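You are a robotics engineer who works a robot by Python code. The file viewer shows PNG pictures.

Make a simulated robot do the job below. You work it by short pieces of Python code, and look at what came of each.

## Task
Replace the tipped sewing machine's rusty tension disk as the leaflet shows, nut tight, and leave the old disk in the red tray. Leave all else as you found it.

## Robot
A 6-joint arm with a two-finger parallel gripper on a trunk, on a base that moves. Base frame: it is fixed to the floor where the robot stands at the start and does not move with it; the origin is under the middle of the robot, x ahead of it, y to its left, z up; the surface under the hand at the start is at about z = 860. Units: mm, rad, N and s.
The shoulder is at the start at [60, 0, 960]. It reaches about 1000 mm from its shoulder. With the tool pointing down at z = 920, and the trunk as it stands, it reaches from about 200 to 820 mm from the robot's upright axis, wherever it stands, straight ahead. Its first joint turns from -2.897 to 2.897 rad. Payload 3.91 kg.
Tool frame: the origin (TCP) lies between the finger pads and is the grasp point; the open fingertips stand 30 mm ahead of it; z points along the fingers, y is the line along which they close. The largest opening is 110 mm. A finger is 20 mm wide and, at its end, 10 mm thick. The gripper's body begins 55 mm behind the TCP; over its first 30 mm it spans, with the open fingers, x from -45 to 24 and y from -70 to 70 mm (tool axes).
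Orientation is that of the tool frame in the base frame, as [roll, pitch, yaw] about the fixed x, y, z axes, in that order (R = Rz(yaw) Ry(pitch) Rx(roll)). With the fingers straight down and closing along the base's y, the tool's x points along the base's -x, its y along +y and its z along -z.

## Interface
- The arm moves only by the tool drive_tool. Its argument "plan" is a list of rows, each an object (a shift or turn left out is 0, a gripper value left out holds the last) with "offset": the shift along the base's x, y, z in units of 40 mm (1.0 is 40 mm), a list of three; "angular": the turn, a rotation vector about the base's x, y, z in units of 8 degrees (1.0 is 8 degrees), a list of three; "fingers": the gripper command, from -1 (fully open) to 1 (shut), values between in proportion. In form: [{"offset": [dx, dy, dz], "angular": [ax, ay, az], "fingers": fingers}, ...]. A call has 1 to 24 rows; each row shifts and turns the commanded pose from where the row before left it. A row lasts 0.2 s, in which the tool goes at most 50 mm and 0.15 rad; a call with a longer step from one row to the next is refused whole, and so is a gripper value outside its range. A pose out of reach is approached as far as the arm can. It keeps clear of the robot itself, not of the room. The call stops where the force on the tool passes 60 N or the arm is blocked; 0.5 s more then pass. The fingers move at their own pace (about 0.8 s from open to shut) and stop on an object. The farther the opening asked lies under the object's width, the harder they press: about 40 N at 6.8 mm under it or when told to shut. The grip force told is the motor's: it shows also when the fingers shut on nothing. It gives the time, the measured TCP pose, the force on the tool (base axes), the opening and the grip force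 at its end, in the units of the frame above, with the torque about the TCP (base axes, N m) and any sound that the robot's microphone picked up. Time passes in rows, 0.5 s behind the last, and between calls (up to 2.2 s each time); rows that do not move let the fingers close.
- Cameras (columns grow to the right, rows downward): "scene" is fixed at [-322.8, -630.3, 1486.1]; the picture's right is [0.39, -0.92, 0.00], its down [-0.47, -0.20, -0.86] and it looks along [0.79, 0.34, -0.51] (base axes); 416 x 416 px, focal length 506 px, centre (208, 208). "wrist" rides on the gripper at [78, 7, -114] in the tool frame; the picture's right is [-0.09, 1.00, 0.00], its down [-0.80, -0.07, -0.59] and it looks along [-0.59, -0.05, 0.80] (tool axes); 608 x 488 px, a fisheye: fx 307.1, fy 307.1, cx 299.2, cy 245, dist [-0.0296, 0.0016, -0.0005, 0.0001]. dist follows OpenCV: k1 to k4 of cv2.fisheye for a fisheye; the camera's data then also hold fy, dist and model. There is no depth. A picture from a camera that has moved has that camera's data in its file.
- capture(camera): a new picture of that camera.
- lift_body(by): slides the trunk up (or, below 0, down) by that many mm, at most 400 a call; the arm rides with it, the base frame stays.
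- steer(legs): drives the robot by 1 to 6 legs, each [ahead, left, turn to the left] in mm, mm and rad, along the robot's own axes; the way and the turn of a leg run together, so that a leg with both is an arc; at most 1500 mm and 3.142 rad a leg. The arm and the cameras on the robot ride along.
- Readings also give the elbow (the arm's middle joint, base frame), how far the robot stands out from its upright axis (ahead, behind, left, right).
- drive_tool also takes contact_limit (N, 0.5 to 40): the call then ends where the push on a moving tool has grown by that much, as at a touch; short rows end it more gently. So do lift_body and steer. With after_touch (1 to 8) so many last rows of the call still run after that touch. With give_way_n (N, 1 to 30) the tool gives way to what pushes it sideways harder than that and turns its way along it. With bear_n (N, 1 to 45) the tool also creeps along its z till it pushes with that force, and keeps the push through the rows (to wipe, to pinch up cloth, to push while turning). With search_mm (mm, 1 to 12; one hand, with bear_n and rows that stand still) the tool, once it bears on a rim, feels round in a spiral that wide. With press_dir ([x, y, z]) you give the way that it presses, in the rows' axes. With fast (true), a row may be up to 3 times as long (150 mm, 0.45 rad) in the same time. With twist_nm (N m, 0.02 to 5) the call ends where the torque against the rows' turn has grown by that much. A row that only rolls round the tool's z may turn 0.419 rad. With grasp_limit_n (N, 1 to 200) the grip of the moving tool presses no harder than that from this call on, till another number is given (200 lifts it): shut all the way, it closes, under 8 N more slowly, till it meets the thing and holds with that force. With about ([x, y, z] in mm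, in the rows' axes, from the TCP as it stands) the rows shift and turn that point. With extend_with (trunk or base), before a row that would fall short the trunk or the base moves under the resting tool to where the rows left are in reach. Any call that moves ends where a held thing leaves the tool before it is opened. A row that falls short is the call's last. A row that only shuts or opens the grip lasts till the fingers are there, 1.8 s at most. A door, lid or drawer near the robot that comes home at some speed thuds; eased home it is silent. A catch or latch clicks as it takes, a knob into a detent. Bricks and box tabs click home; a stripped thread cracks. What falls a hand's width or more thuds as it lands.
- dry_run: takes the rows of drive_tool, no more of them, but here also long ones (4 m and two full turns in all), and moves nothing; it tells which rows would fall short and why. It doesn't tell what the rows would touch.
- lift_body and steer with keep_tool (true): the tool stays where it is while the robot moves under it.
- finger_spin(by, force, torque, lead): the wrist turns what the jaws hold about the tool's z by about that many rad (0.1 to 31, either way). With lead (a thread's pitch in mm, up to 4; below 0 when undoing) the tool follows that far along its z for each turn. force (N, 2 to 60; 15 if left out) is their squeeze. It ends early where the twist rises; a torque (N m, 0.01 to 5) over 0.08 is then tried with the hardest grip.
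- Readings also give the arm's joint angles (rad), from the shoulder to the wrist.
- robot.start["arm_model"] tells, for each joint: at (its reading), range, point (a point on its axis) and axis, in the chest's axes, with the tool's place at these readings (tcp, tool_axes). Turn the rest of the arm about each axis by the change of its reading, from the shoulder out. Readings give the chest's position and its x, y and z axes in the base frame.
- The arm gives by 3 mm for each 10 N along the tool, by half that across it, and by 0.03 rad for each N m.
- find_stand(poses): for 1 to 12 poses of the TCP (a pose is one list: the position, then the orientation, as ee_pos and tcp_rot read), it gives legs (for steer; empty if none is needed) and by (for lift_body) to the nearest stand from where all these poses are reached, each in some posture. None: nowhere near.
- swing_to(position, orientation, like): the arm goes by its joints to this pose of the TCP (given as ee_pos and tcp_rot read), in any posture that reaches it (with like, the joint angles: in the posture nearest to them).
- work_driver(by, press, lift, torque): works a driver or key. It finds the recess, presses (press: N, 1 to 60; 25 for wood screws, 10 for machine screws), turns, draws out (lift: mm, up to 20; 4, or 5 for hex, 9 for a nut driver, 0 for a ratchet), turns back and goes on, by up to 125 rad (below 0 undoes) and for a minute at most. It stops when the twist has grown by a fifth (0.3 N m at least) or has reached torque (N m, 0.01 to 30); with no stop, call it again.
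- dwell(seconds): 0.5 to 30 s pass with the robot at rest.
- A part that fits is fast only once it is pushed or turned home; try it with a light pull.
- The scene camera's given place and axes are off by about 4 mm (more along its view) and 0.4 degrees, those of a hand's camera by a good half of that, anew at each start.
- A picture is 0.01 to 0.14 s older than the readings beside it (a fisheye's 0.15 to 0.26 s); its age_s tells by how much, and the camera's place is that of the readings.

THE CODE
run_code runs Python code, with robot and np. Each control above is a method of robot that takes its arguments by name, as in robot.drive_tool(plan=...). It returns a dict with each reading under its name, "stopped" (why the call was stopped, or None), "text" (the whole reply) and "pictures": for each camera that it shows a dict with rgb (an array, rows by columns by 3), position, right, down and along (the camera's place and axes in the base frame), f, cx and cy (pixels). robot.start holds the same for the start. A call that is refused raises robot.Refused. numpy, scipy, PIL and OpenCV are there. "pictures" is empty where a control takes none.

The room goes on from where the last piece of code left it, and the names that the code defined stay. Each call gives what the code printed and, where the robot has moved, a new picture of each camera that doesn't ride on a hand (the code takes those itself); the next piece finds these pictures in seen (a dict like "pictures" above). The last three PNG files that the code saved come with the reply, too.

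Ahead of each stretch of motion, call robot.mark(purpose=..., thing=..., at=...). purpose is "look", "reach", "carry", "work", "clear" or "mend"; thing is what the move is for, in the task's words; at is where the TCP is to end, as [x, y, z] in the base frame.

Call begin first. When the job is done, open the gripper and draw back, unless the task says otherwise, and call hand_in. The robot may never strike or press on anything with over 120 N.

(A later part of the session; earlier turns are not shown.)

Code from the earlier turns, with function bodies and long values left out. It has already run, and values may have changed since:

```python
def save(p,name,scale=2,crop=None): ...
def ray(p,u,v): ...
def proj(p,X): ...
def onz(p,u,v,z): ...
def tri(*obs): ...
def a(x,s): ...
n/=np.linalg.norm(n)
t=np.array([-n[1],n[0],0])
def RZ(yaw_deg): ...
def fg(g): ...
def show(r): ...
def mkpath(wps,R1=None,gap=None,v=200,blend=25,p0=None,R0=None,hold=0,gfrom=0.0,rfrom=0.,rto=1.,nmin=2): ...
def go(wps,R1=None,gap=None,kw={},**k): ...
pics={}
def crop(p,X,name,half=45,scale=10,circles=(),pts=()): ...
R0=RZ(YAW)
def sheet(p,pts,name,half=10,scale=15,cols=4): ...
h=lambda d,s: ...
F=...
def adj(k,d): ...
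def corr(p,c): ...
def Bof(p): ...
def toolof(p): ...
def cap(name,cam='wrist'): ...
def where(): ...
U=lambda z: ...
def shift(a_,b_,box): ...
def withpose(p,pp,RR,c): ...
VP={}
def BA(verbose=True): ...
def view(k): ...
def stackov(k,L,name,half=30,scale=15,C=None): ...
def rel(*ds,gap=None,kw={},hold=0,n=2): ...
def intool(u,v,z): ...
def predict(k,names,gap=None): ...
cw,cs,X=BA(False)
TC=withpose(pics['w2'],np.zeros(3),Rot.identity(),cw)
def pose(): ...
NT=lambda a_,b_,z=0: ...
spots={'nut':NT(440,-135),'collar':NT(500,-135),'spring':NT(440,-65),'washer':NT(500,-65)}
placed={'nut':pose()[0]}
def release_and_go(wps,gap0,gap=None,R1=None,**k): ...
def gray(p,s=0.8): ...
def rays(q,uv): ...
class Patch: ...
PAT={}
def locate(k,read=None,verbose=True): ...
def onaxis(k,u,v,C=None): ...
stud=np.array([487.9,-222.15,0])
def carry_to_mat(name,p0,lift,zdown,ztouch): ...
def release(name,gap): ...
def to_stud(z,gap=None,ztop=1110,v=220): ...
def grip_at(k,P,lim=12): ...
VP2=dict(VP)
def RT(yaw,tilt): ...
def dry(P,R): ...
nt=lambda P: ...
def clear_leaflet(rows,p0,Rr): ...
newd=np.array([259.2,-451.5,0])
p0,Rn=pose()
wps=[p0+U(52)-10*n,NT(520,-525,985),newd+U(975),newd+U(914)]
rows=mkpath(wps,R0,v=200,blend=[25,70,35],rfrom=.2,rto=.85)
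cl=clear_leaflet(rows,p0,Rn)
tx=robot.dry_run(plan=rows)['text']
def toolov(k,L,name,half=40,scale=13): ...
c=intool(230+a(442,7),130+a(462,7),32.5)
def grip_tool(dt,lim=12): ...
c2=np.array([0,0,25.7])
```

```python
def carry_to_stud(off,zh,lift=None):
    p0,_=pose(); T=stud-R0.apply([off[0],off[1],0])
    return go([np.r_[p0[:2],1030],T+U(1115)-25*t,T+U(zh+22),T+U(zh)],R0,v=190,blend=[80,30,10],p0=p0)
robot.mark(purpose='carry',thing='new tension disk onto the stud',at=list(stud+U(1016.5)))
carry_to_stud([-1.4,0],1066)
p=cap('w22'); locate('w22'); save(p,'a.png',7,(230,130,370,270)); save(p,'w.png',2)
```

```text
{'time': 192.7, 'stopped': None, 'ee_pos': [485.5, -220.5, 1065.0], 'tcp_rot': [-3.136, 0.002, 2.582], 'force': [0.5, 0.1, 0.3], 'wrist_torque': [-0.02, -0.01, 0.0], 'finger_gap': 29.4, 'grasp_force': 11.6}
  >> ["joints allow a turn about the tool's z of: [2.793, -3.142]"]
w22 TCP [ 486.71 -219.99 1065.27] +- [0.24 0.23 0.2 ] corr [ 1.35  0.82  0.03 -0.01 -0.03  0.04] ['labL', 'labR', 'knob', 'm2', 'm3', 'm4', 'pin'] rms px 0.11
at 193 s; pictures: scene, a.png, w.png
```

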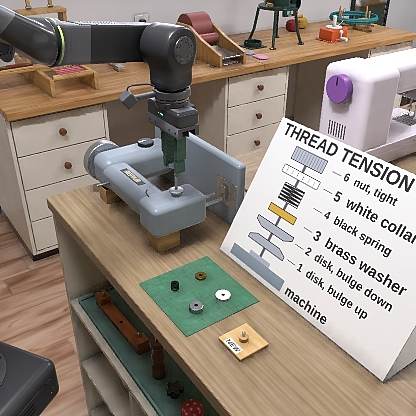

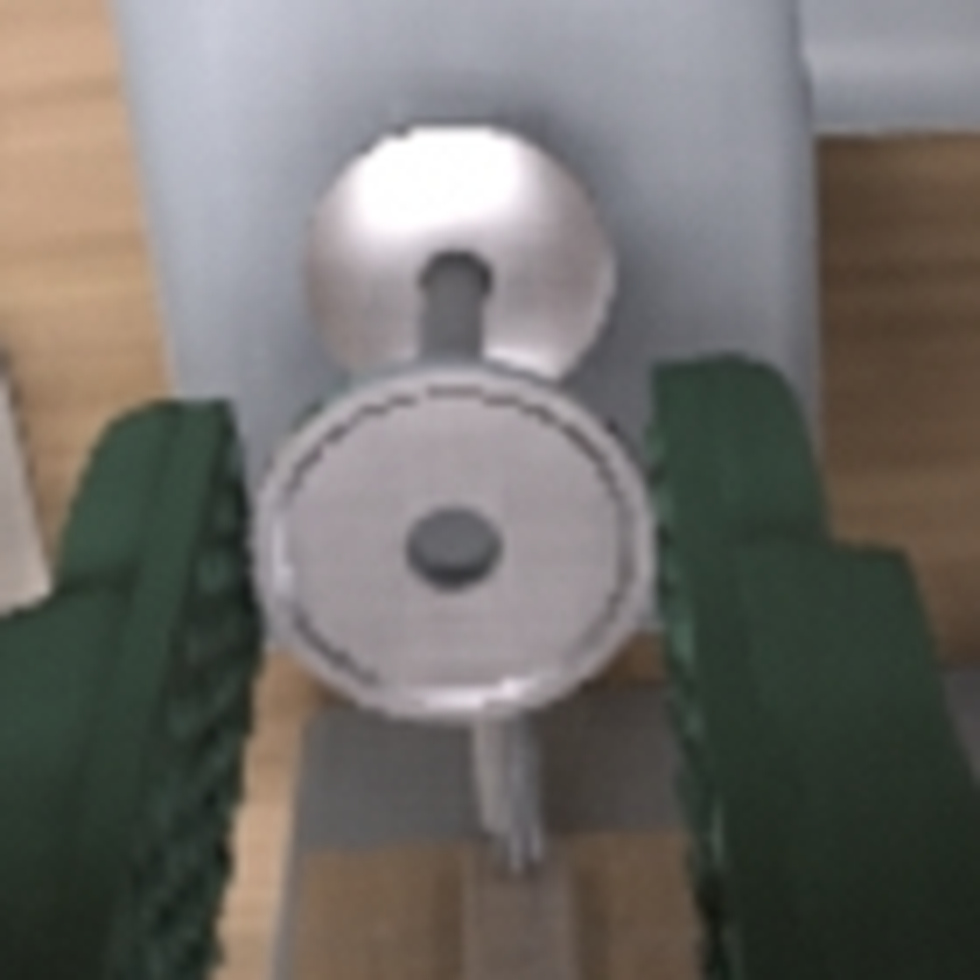

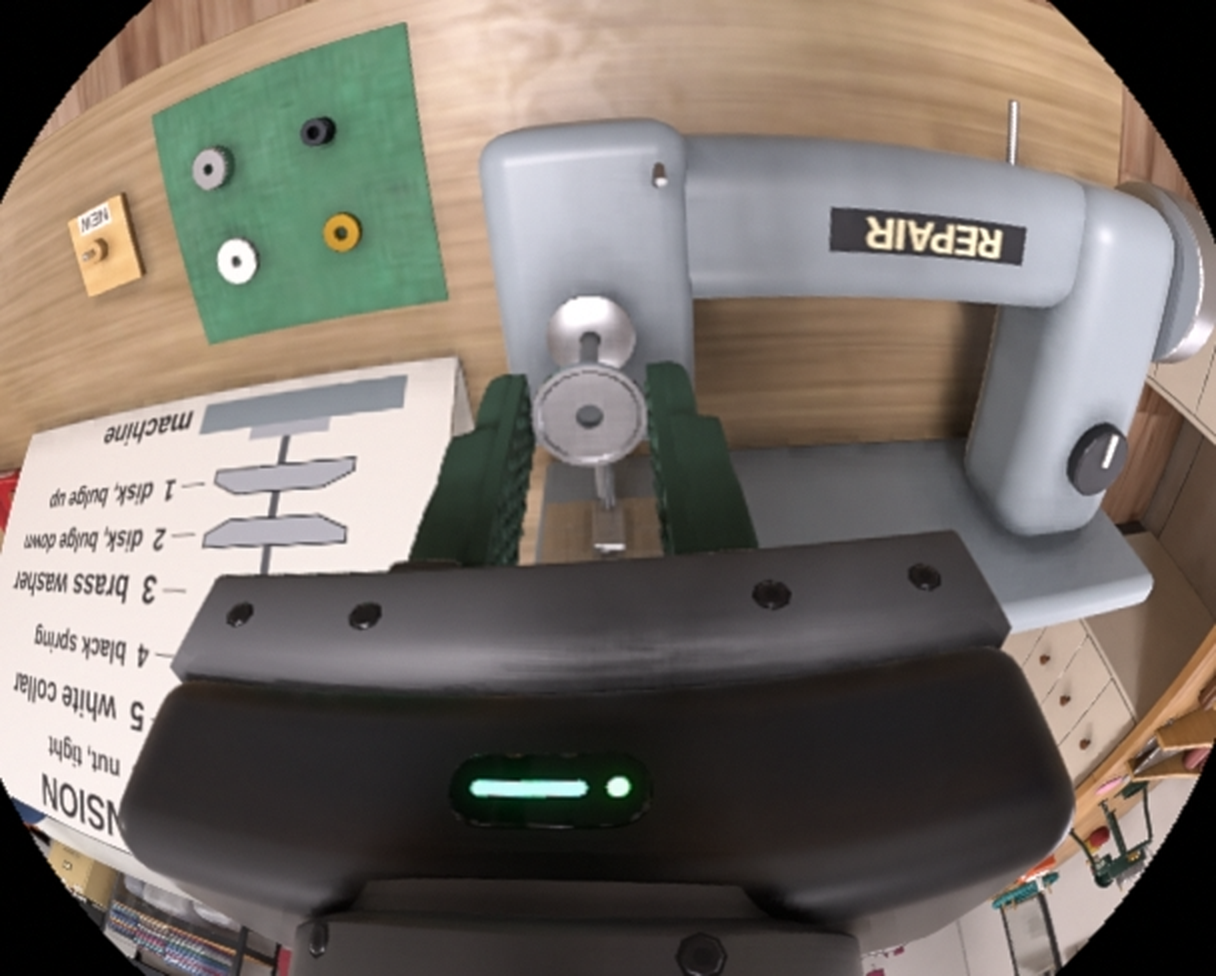

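```python
def align_err(k,u,v,z):
    c=intool(230+a(u,7),130+a(v,7),z); Pw=VP[k][0]+VP[k][1].apply(c); e=stud-Pw; e[2]=0
    print('part in tool',c.round(2),'world',Pw.round(2),'corr',e.round(2)); return e
e=align_err('w22',453,547,25.0)
rows=[{'offset':((e+U(-2))/80).tolist()}]*2+[{'offset':[0,0,-3/40]}]*4
r=show(robot.drive_tool(plan=rows,contact_limit=2.5))
p=cap('w23'); locate('w23'); save(p,'a.png',7,(230,130,370,270)); align_err('w23',453,547,25.0)
```

```text
part in tool [-1.42 -0.   25.  ] world [ 487.86 -220.89 1040.28] corr [ 0.04 -1.26  0.  ]
{'time': 194.5, 'stopped': "stopped in row 6: the force on the tool changed by as much as was asked; the commanded pose now lies on the row's line, as far along as the tool got", 'ee_pos': [486.5, -221.3, 1057.6], 'tcp_rot': [-3.136, 0.002, 2.582], 'force': [0.3, -0.5, -0.1], 'wrist_torque': [-0.01, -0.01, 0.02], 'finger_gap': 29.4, 'grasp_force': 10.9}
  >> ["joints allow a turn about the tool's z of: [2.793, -3.142]", "stopped in row 6: the force on the tool changed by as much as was asked; the commanded pose now lies on the row's line, as far along as the tool got"]
w23 TCP [ 486.35 -221.85 1056.68] +- [0.21 0.21 0.19] corr [-0.2   0.32 -0.54 -0.    0.01  0.  ] ['labL', 'labR', 'knob', 'm2', 'm3', 'm4', 'pin'] rms px 0.08
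part in tool [-1.42 -0.   25.  ] world [ 487.53 -222.76 1031.68] corr [0.37 0.61 0.  ]
at 194 s; pictures: scene, a.png
```

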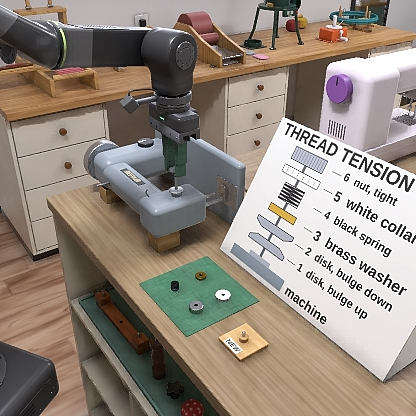

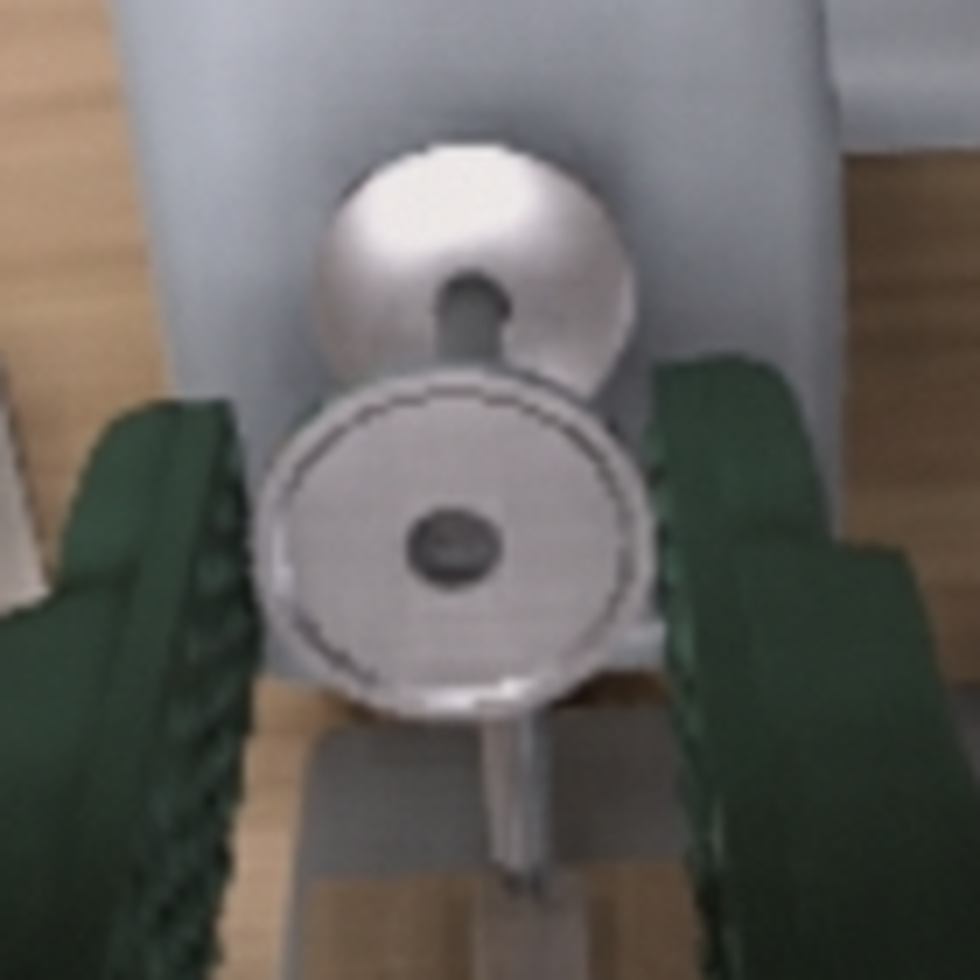

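```python
rows=[{'offset':[0.4/40,0.6/40,-0.5/40]}]+[{'offset':[0,0,-4.5/40]}]*10
r=show(robot.drive_tool(plan=rows,contact_limit=4.0))
p=cap('w24'); locate('w24'); save(p,'a.png',7,(230,130,370,270)); align_err('w24',453,547,25.0)
```

```text
{'time': 196.1, 'stopped': "stopped in row 6: the force on the tool changed by as much as was asked; the commanded pose now lies on the row's line, as far along as the tool got", 'ee_pos': [486.2, -222.6, 1043.7], 'tcp_rot': [-3.138, 0.0, 2.582], 'force': [-0.4, 2.2, -0.9], 'wrist_torque': [0.06, -0.01, 0.01], 'finger_gap': 29.4, 'grasp_force': 11.4}
  >> ["joints allow a turn about the tool's z of: [2.793, -3.142]", "stopped in row 6: the force on the tool changed by as much as was asked; the commanded pose now lies on the row's line, as far along as the tool got"]
w24 TCP [ 486.35 -222.16 1044.19] +- [0.21 0.22 0.18] corr [ 0.1   0.3  -0.14 -0.02  0.02 -0.04] ['labL', 'labR', 'knob', 'm2', 'm3', 'm4', 'pin'] rms px 0.09
part in tool [-1.42 -0.   25.  ] world [ 487.52 -223.01 1019.19] corr [0.38 0.86 0.  ]
at 196 s; pictures: scene, a.png
```

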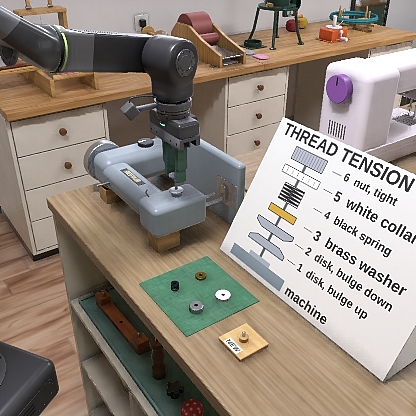

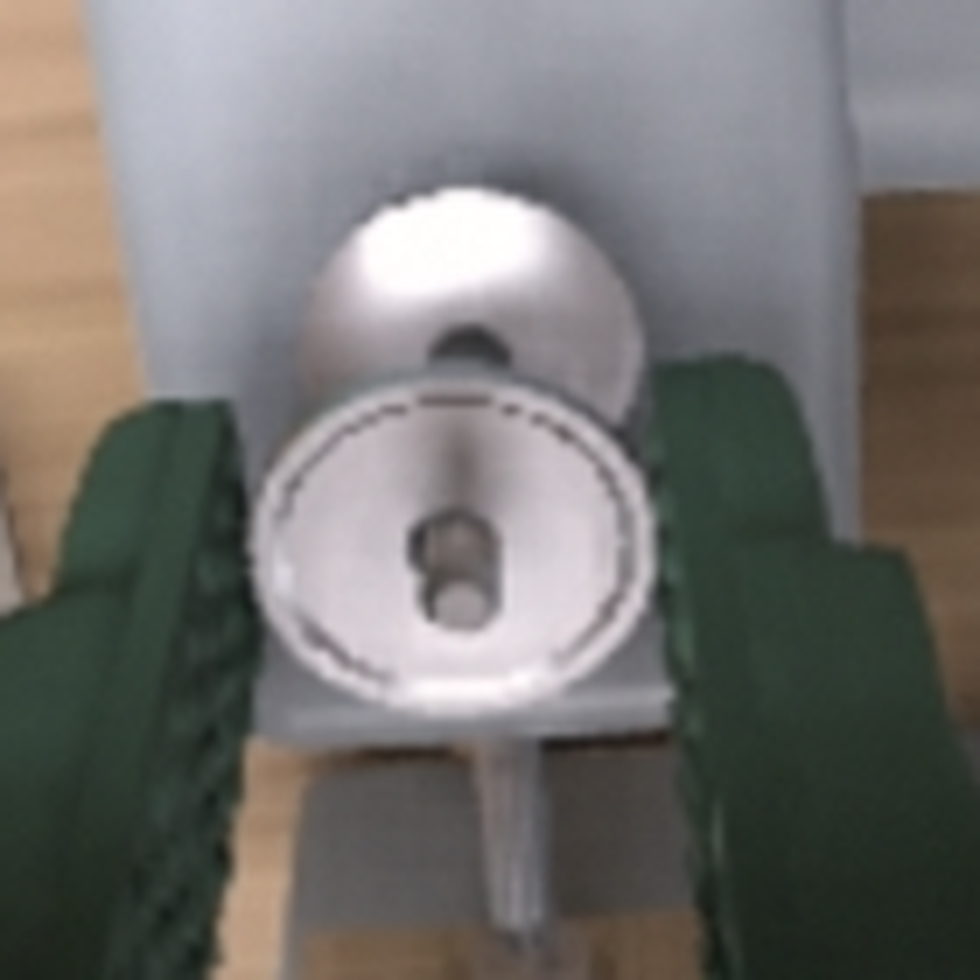

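```python
rel([0.3,1.3,0],hold=2)
p=cap('w25'); locate('w25'); save(p,'a.png',7,(230,130,370,270)); align_err('w25',453,547,25.0)
```

```text
{'time': 196.9, 'stopped': None, 'ee_pos': [486.6, -221.7, 1044.8], 'tcp_rot': [-3.136, 0.002, 2.582], 'force': [-0.8, 0.3, -0.8], 'wrist_torque': [-0.01, 0.05, 0.0], 'finger_gap': 29.4, 'grasp_force': 11.4}
  >> ['mean force: [-0.83, -0.01, -0.22]', "joints allow a turn about the tool's z of: [2.793, -3.142]"]
w25 TCP [ 487.09 -221.69 1044.44] +- [0.2  0.2  0.17] corr [ 0.44  0.16 -0.34  0.01 -0.03 -0.02] ['labL', 'labR', 'knob', 'm2', 'm3', 'm4', 'pin'] rms px 0.04
part in tool [-1.42 -0.   25.  ] world [ 488.24 -222.56 1019.45] corr [-0.34  0.41  0.  ]
at 197 s; pictures: scene, a.png
```

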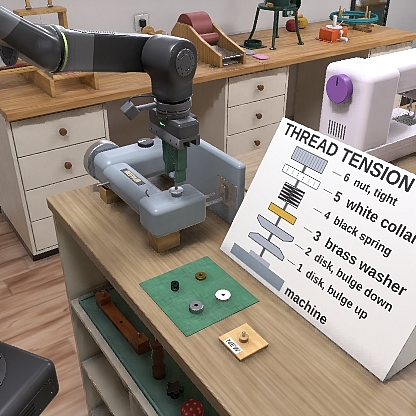

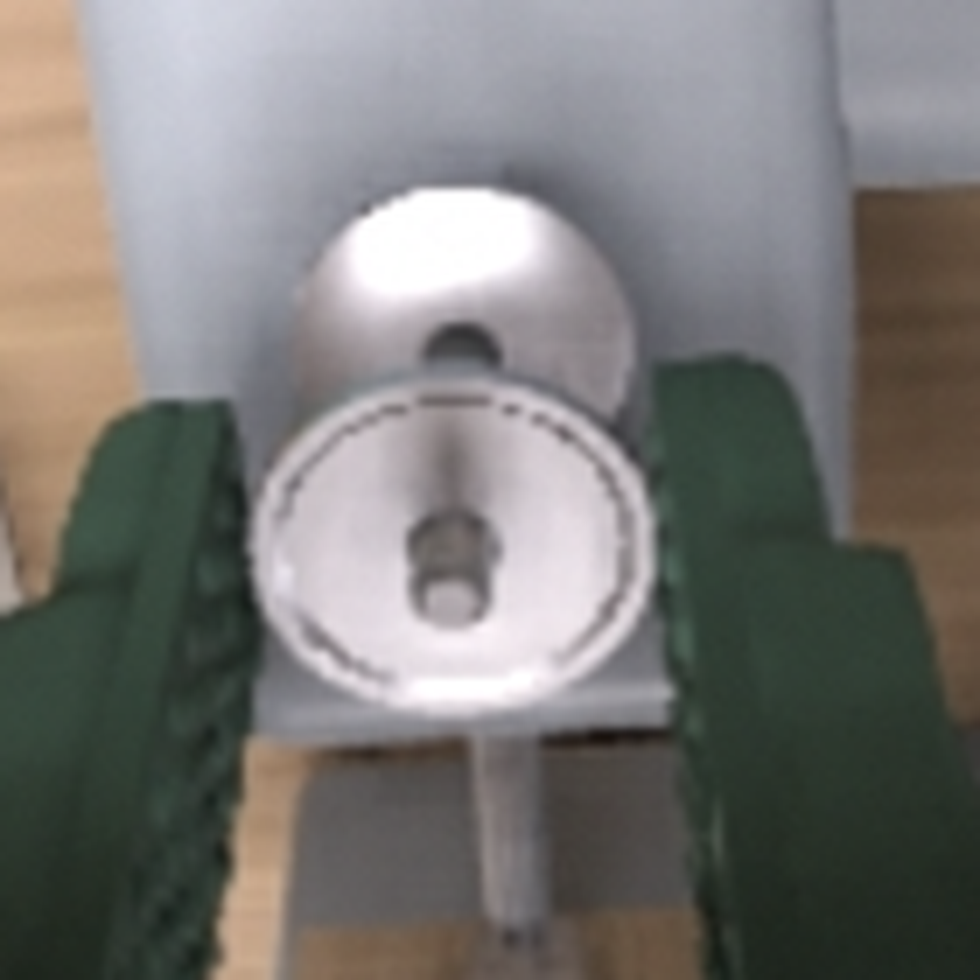

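```python
rows=[{'offset':[-0.5/40,0.4/40,-1/40]}]+[{'offset':[0,0,-4.5/40]}]*5+[{'offset':[0,0,-2.5/40]}]*3
r=show(robot.drive_tool(plan=rows,contact_limit=4.0))
p=cap('w26'); locate('w26'); save(p,'a.png',7,(230,130,370,270)); align_err('w26',453,547,25.0)
```

```text
{'time': 199.4, 'stopped': "stopped in row 9: the force on the tool changed by as much as was asked; the commanded pose now lies on the row's line, as far along as the tool got", 'ee_pos': [486.2, -219.9, 1016.5], 'tcp_rot': [-3.135, -0.001, 2.581], 'force': [-1.4, -1.8, -0.4], 'wrist_torque': [-0.04, 0.02, -0.03], 'finger_gap': 29.4, 'grasp_force': 11.4}
  >> ["joints allow a turn about the tool's z of: [2.793, -3.142]", "stopped in row 9: the force on the tool changed by as much as was asked; the commanded pose now lies on the row's line, as far along as the tool got"]
w26 TCP [ 486.77 -220.69 1016.59] +- [0.21 0.21 0.21] corr [-0.03 -0.13 -0.29  0.05 -0.    0.02] ['labL', 'labR', 'm2', 'm3', 'm4', 'pin'] rms px 0.12
part in tool [-1.42 -0.   25.  ] world [ 487.93 -221.62  991.59] corr [-0.03 -0.53  0.  ]
at 199 s; pictures: scene, a.png
```

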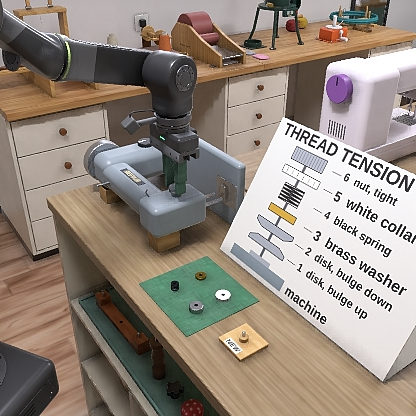

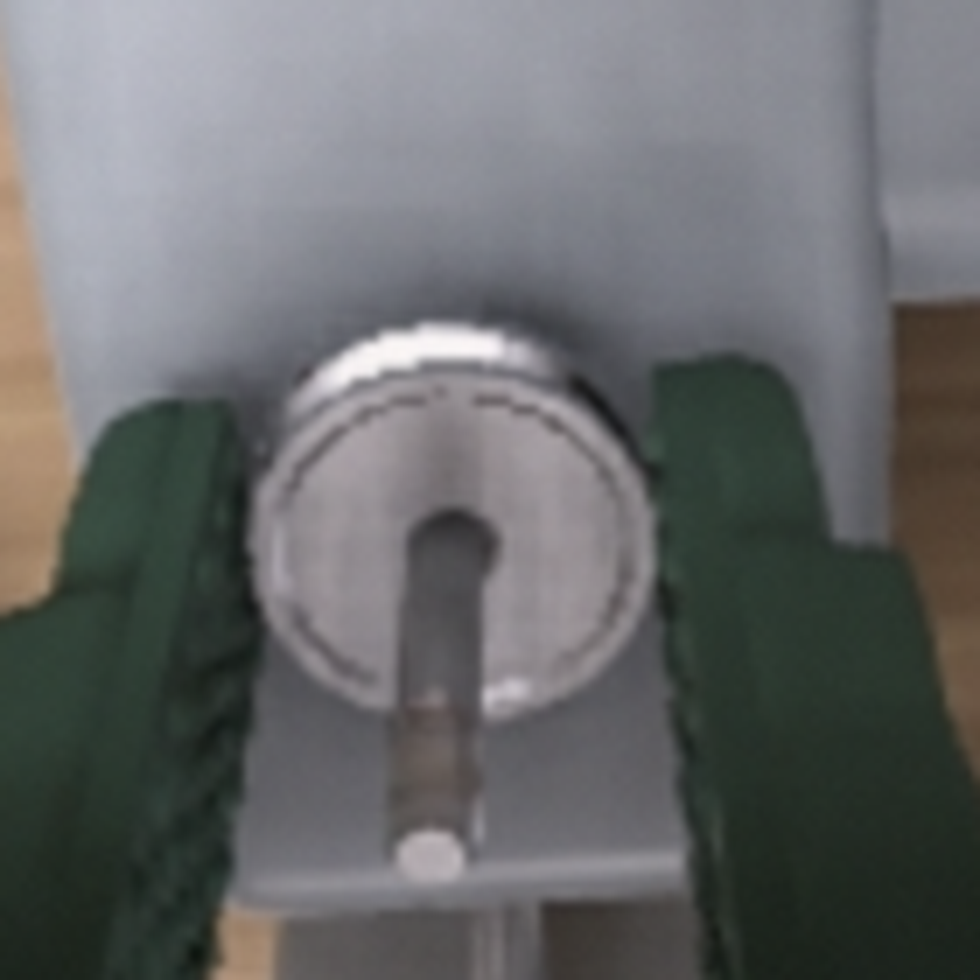

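```python
release('new tension disk',40)
p=cap('w27'); locate('w27'); stackov('w27',[(1028.4,2),(991.3,15),(983.5,15)],'b.png',45,10)
for nm,uv,z in(('nut',(208,170),873.4),('collar',(236,261),867.4),('spring',(315,132),876.4),('washer',(341,233),867.4)):
    P=onz(view('w22'),a(uv[0],2),a(uv[1],2),z); print(nm,P.round(1),placed[nm].round(1)); spots[nm]=np.r_[(P[:2]+placed[nm][:2])/2,0]
def to_mat(name,z,gap):
    p0,_=pose(); sp=spots[name]
    return go([np.r_[p0[:2],1088],sp+U(985),sp+U(z)],R0,gap=gap,gfrom=.35,p0=p0,v=210,blend=[16,55])
robot.mark(purpose='reach',thing='brass washer',at=list(spots['washer']+U(892.7)))
to_mat('washer',897,34)
p=cap('w28'); where(); save(p,'a.png',7,(230,130,370,270))
```

```text
{'time': 200.3, 'stopped': None, 'ee_pos': [486.0, -219.4, 1016.4], 'tcp_rot': [-3.135, -0.002, 2.581], 'force': [-0.3, -0.3, -0.8], 'wrist_torque': [0.01, -0.02, 0.0], 'finger_gap': 40.3, 'grasp_force': 0.1}
  >> ['mean force: [-0.35, 0.05, 0.01]', "joints allow a turn about the tool's z of: [2.793, -3.142]"]
w27 TCP [ 486.96 -220.2  1016.19] +- [0.21 0.21 0.21] corr [ 0.35 -0.13 -0.6   0.04 -0.01  0.  ] ['labL', 'labR', 'm2', 'm3', 'm4', 'pin'] rms px 0.12
b.png box (np.int64(247), np.int64(173), np.int64(337), np.int64(263)) scale 10
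nut [ 300.7 -349.   873.4] [ 300.5 -348.5  894.6]
collar [ 351.1 -380.5  867.4] [ 351.8 -380.4  891.9]
spring [ 339.6 -286.4  876.4] [ 339.5 -288.3  894.9]
washer [ 389.6 -318.8  867.4] [ 390.4 -318.5  892.9]
{'time': 202.8, 'stopped': None, 'ee_pos': [389.7, -319.2, 897.7], 'tcp_rot': [-3.141, -0.004, 2.583], 'force': [-0.2, 0.5, 0.2], 'wrist_torque': [0.0, 0.0, -0.03], 'finger_gap': 34.3, 'grasp_force': 0.1}
  >> ["joints allow a turn about the tool's z of: [2.967, -2.793]"]
cam-tcp [ 390.19 -319.7   897.16] rot err(deg) [0.04 0.2  0.05]
at 203 s; pictures: scene, b.png, a.png
```

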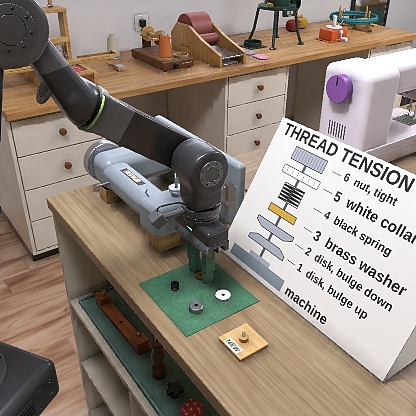

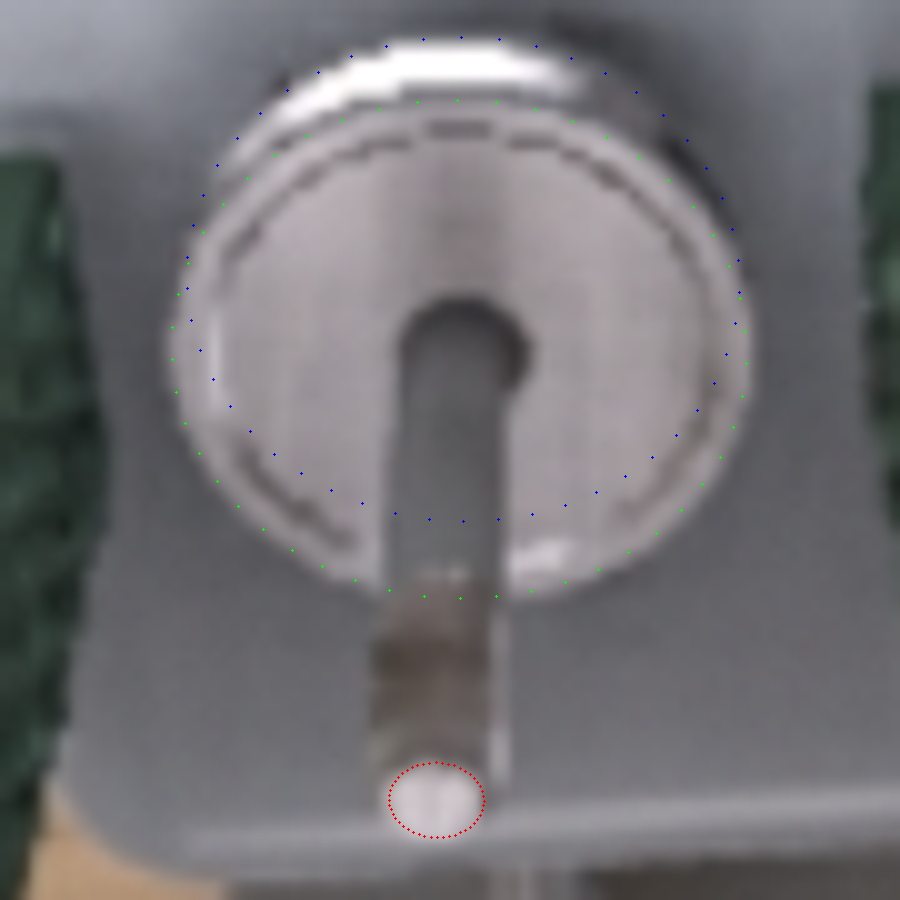

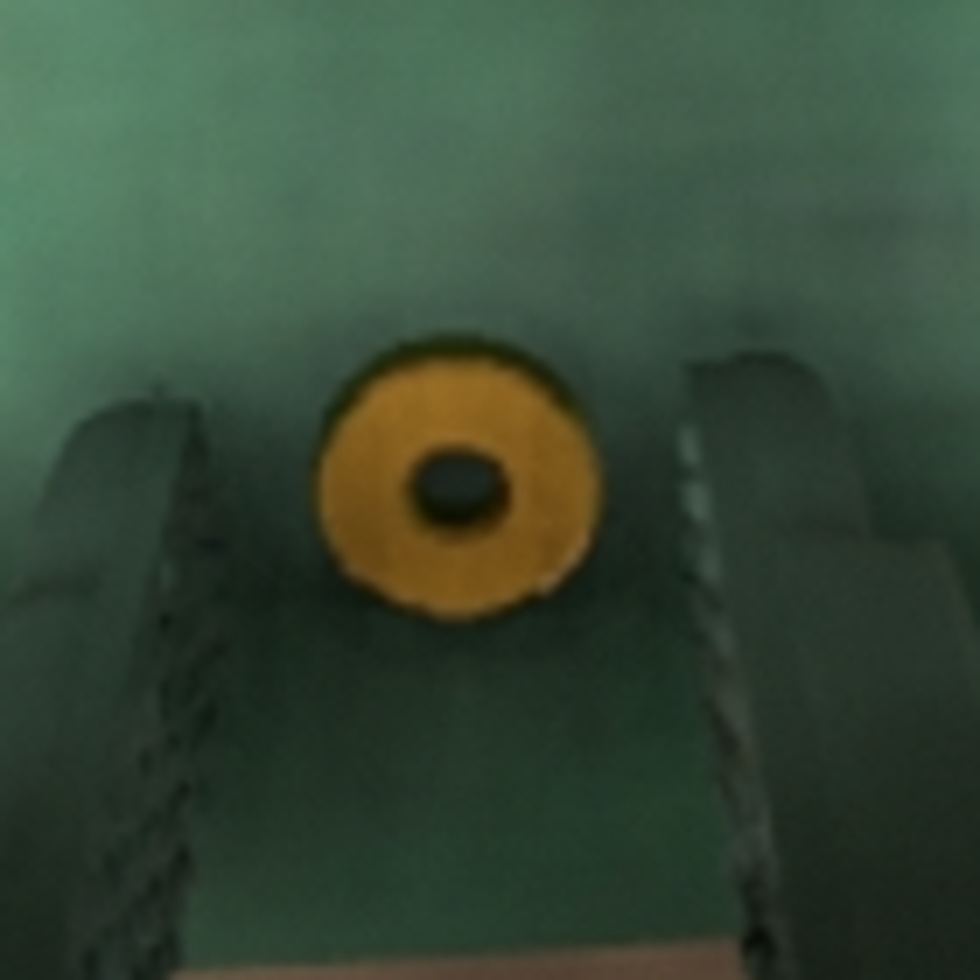

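```python
PAT_stud=dict(PAT)
PAT_mat={nm:Patch('w1',F['w1'][nm],X[nm][2],(6,6)) for nm in('m1','m2','m3','m4')}
for nm in PAT_mat:
    P=PAT_mat[nm]; dd=X[nm]-onz(view('w1'),*F['w1'][nm],X[nm][2]); P.P=P.P+dd; P.C=P.C+dd
def locate_mat(k,read=None):
    global PAT
    PAT=PAT_mat
    try: return locate(k,read)
    finally: PAT=PAT_stud
locate_mat('washer_touch',[390.7,-318.5,892.8]); locate_mat('w28')
zt=VP['w28'][0][2]-VP['washer_touch'][0][2]+24.9
print('ref',intool(230+a(455,7),130+a(528,7),24.9),'now',intool(230+a(460,7),130+a(488,7),zt))
```

```text
washer_touch TCP [ 390.81 -318.06  892.25] +- [0.55 0.53 0.8 ] corr [ 0.43  0.43 -0.61  0.01 -0.02 -0.01] ['m4'] rms px 0.03
w28 TCP [ 389.87 -319.21  896.93] +- [0.22 0.25 0.3 ] corr [-0.31  0.49 -0.23  0.01  0.   -0.01] ['m3', 'm4'] rms px 0.02
ref [ 0.231  0.305 24.9  ] now [ 1.07   0.702 29.576]
at 203 s; pictures: none, as the robot has not moved
```

```python
grip_tool([0.9,0.5,4.0],16)
p=cap('w29'); locate_mat('w29'); c2=np.array([0,0,VP['w29'][0][2]-867.3]); print(c2); toolov('w29',[(c2,11),(c2,3.6)],'a.png')
```

```text
{'time': 204.6, 'stopped': None, 'ee_pos': [388.7, -319.0, 892.8], 'tcp_rot': [3.137, -0.006, 2.589], 'force': [-0.5, -0.1, 1.6], 'wrist_torque': [-0.04, 0.02, -0.02], 'finger_gap': 21.3, 'grasp_force': 15.4}
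  >> ["joints allow a turn about the tool's z of: [2.967, -2.793]"]
w29 TCP [ 389.22 -318.55  892.83] +- [0.49 0.48 0.72] corr [ 0.25  0.4  -0.42  0.   -0.01 -0.01] ['m4'] rms px 0.02
[ 0.     0.    25.534]
a.png box (np.int64(254), np.int64(163), np.int64(334), np.int64(243)) scale 13
at 205 s; pictures: scene, a.png
```

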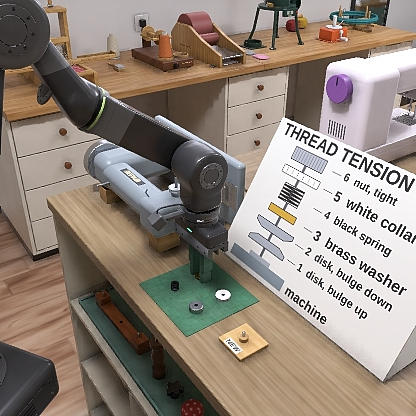

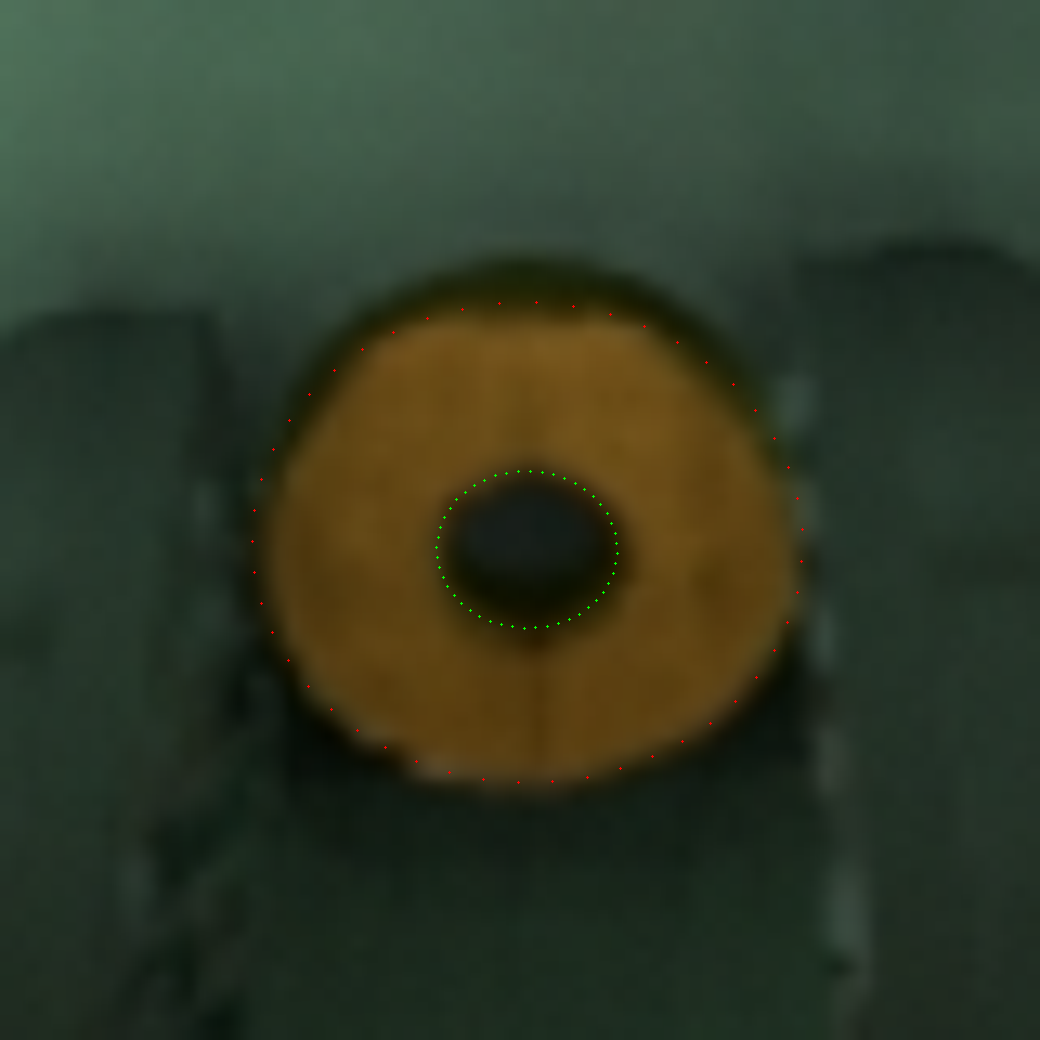

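```python
robot.mark(purpose='carry',thing='brass washer onto the stud',at=list(stud+U(1023)))
carry_to_stud([-0.3,0.15],1066)
p=cap('w30'); locate('w30'); toolov('w30',[(c2+[-.3,.15,0],11),(c2+[-.3,.15,0],3.6)],'a.png')
def err(k,c):
    Pw=VP[k][0]+VP[k][1].apply(c); e=stud-Pw; e[2]=0; print('part at',Pw.round(2),'corr',e.round(2)); return e
cpart=c2+[-.3,.15,0]; e=err('w30',cpart)
```

```text
{'time': 207.5, 'stopped': None, 'ee_pos': [488.2, -219.3, 1066.3], 'tcp_rot': [-3.139, 0.0, 2.58], 'force': [0.8, 1.2, 0.2], 'wrist_torque': [0.02, -0.02, -0.02], 'finger_gap': 21.3, 'grasp_force': 15.1}
  >> ["joints allow a turn about the tool's z of: [2.793, -3.142]"]
w30 TCP [ 488.68 -219.   1065.44] +- [0.23 0.23 0.21] corr [ 0.47  1.04 -1.13  0.01 -0.01 -0.01] ['labL', 'labR', 'knob', 'm2', 'm3', 'm4', 'pin'] rms px 0.13
a.png box (np.int64(254), np.int64(163), np.int64(334), np.int64(243)) scale 13
part at [ 489.01 -219.19 1039.9 ] corr [-1.11 -2.96  0.  ]
at 207 s; pictures: scene, a.png
```

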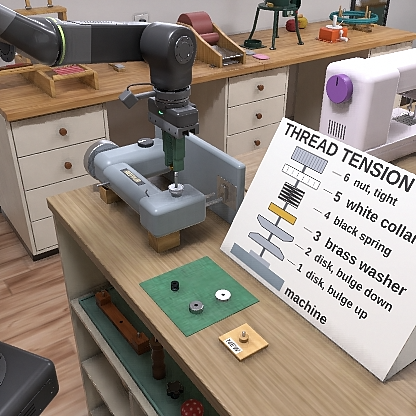

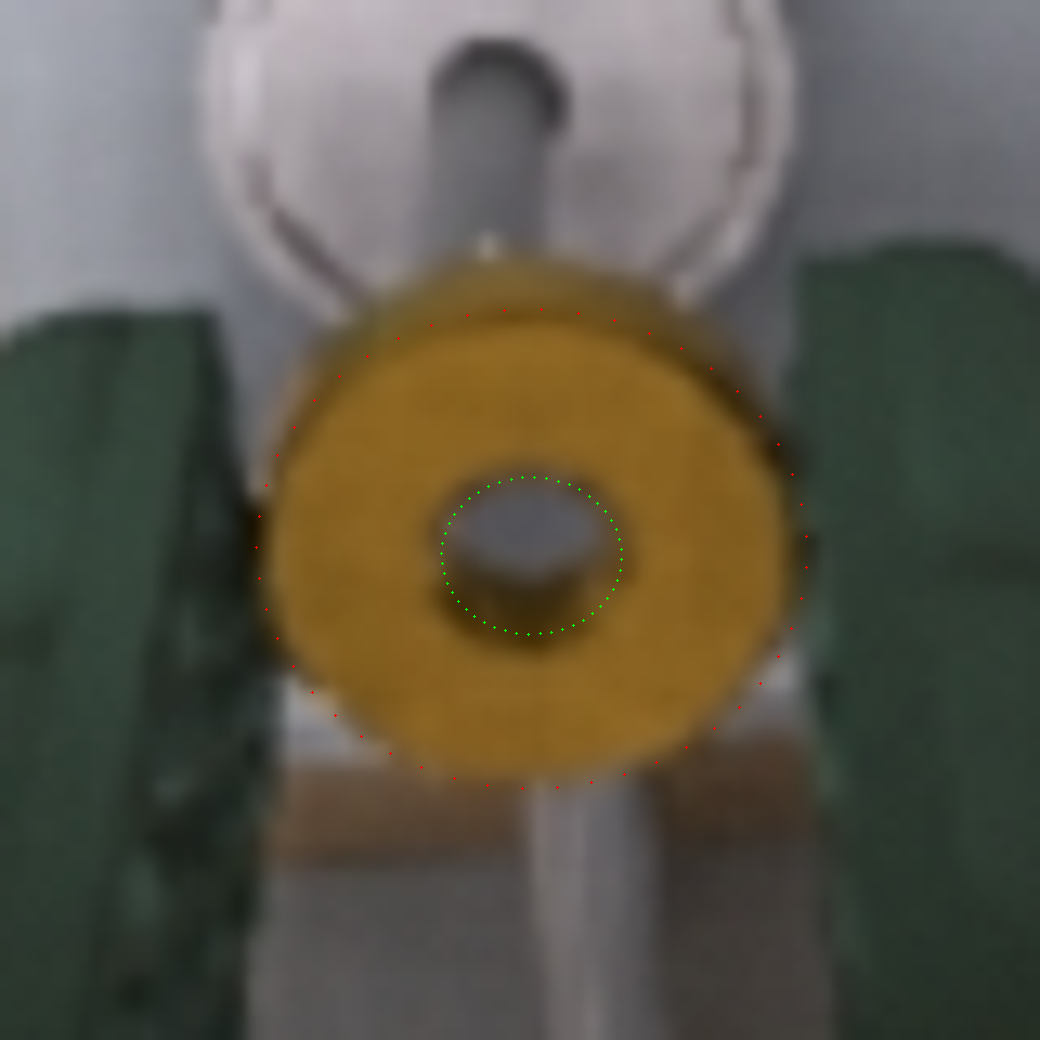

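```python
rel(e*0.85+U(-3))
p=cap('w31'); locate('w31'); e=err('w31',cpart); save(p,'a.png',7,(230,130,370,270))
```

```text
{'time': 208.1, 'stopped': None, 'ee_pos': [487.5, -222.0, 1063.8], 'tcp_rot': [-3.139, 0.002, 2.58], 'force': [0.0, 0.3, 0.0], 'wrist_torque': [0.03, 0.0, -0.05], 'finger_gap': 21.3, 'grasp_force': 14.9}
  >> ["joints allow a turn about the tool's z of: [2.793, -3.142]"]
w31 TCP [ 488.1  -221.01 1064.23] +- [0.23 0.23 0.2 ] corr [0.64 1.33 0.38 0.02 0.01 0.  ] ['labL', 'labR', 'knob', 'm2', 'm3', 'm4', 'pin'] rms px 0.12
part at [ 488.47 -221.21 1038.7 ] corr [-0.57 -0.94  0.  ]
at 208 s; pictures: scene, a.png
```

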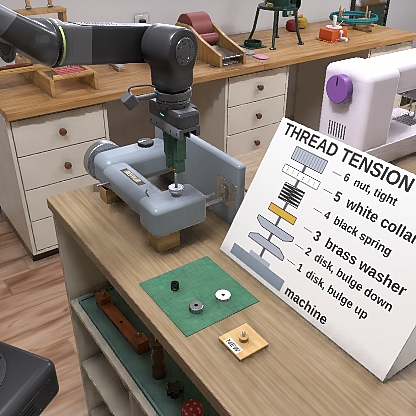

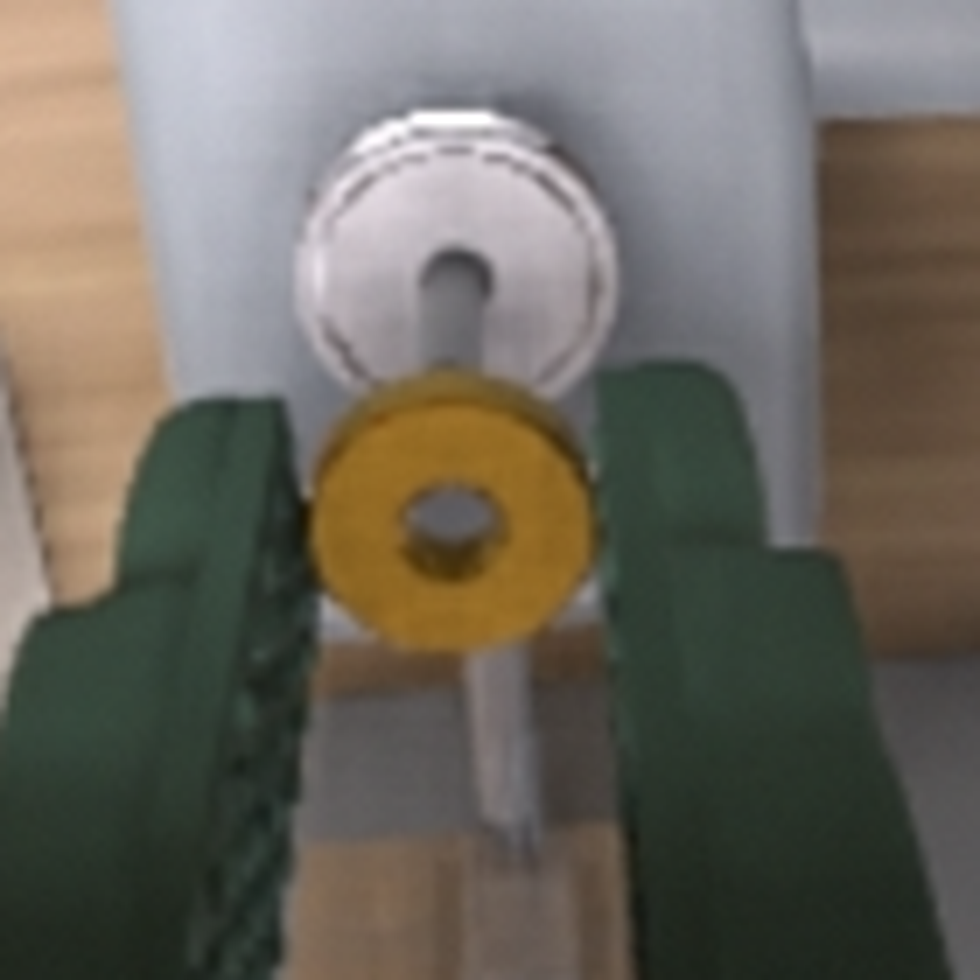

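```python
p=cap('w31b'); locate('w31b'); e=err('w31b',cpart)
```

```text
w31b TCP [ 488.09 -221.02 1064.23] +- [0.23 0.23 0.2 ] corr [0.63 1.33 0.38 0.02 0.02 0.  ] ['labL', 'labR', 'knob', 'm2', 'm3', 'm4', 'pin'] rms px 0.12
part at [ 488.46 -221.22 1038.7 ] corr [-0.56 -0.93  0.  ]
at 208 s; pictures: none, as the robot has not moved
```

```python
def slide(e,dz,lim=5.0):
    N=int(np.ceil((abs(dz)-10)/4.8))
    rows=[{'offset':((e+U(-1))/40).tolist()},{'offset':[0,0,-3/40]}]+[{'offset':[0,0,-(abs(dz)-10)/N/40]}]*N+[{'offset':[0,0,-2.5/40]}]*4
    return show(robot.drive_tool(plan=rows,contact_limit=lim))
slide(e*0.65,1064.2-1022.8)
p=cap('w32'); locate('w32'); e=err('w32',cpart); save(p,'a.png',7,(230,130,370,270))
```

```text
{'time': 209.4, 'stopped': "stopped in row 4: the force on the tool changed by as much as was asked; the commanded pose now lies on the row's line, as far along as the tool got", 'ee_pos': [486.5, -223.0, 1059.5], 'tcp_rot': [-3.139, 0.0, 2.58], 'force': [0.0, -0.3, 1.2], 'wrist_torque': [-0.04, -0.06, -0.01], 'finger_gap': 21.3, 'grasp_force': 15.2}
  >> ["joints allow a turn about the tool's z of: [2.793, -3.142]", "stopped in row 4: the force on the tool changed by as much as was asked; the commanded pose now lies on the row's line, as far along as the tool got"]
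w32 TCP [ 486.99 -223.86 1059.36] +- [0.21 0.22 0.19] corr [ 0.33 -0.19 -0.68  0.    0.01 -0.04] ['labL', 'labR', 'knob', 'm2', 'm3', 'm4', 'pin'] rms px 0.06
part at [ 487.35 -224.04 1033.83] corr [0.55 1.89 0.  ]
at 209 s; pictures: scene, a.png
```

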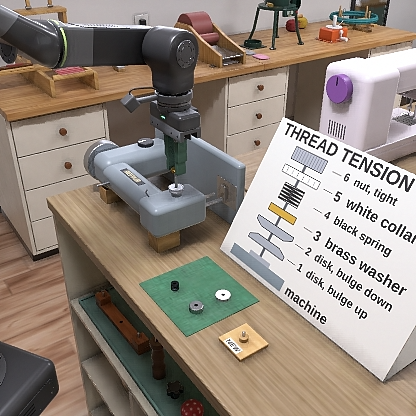

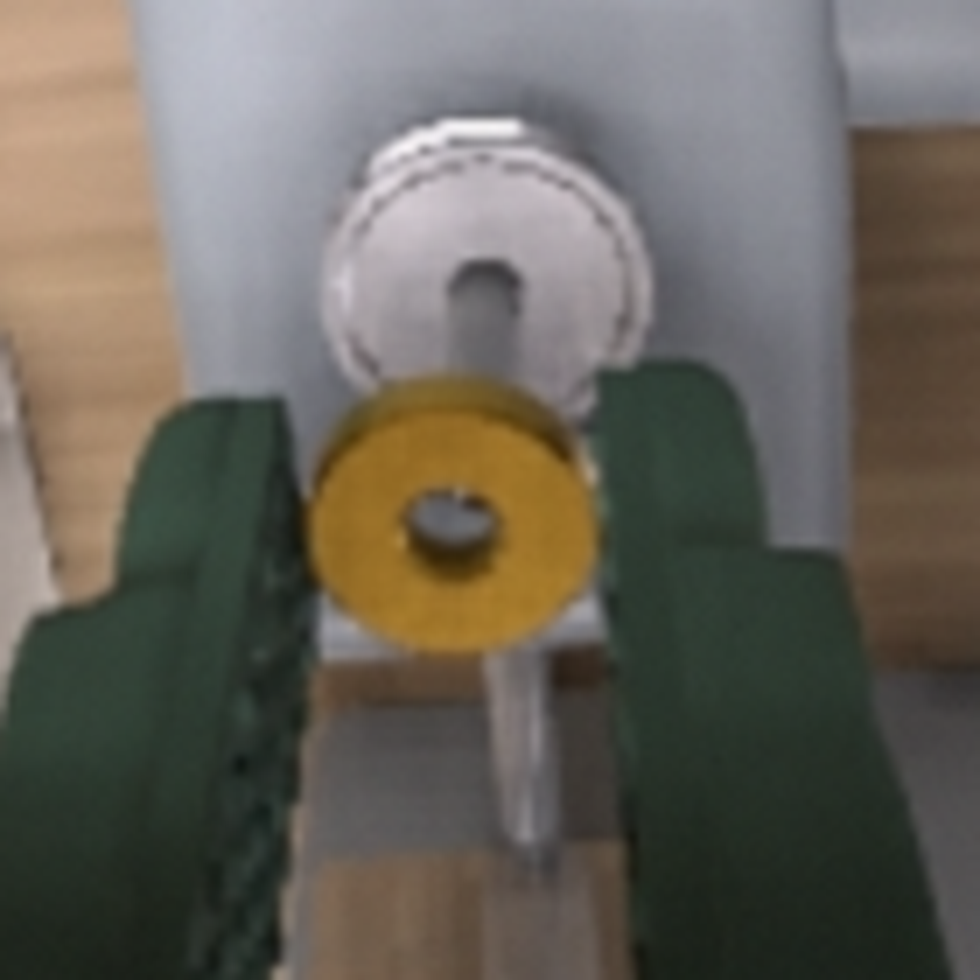

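```python
robot.mark(purpose='work',thing='brass washer onto the stud',at=list(stud+U(1023)))
rel(e+U(1.0),hold=5)
p=cap('w33'); locate('w33'); e=err('w33',cpart); save(p,'a.png',7,(230,130,370,270))
```

```text
{'time': 210.8, 'stopped': None, 'ee_pos': [487.2, -221.1, 1061.9], 'tcp_rot': [-3.139, 0.0, 2.58], 'force': [-0.3, -0.2, -0.2], 'wrist_torque': [0.03, -0.04, 0.0], 'finger_gap': 21.3, 'grasp_force': 15.4}
  >> ['mean force: [0.16, -0.02, -0.32]', "joints allow a turn about the tool's z of: [2.793, -3.142]"]
w33 TCP [ 487.63 -221.72 1060.76] +- [0.22 0.23 0.19] corr [ 0.31 -0.31 -0.85 -0.03  0.01  0.04] ['labL', 'labR', 'knob', 'm2', 'm3', 'm4', 'pin'] rms px 0.07
part at [ 488.   -221.91 1035.23] corr [-0.1  -0.24  0.  ]
at 211 s; pictures: scene, a.png
```

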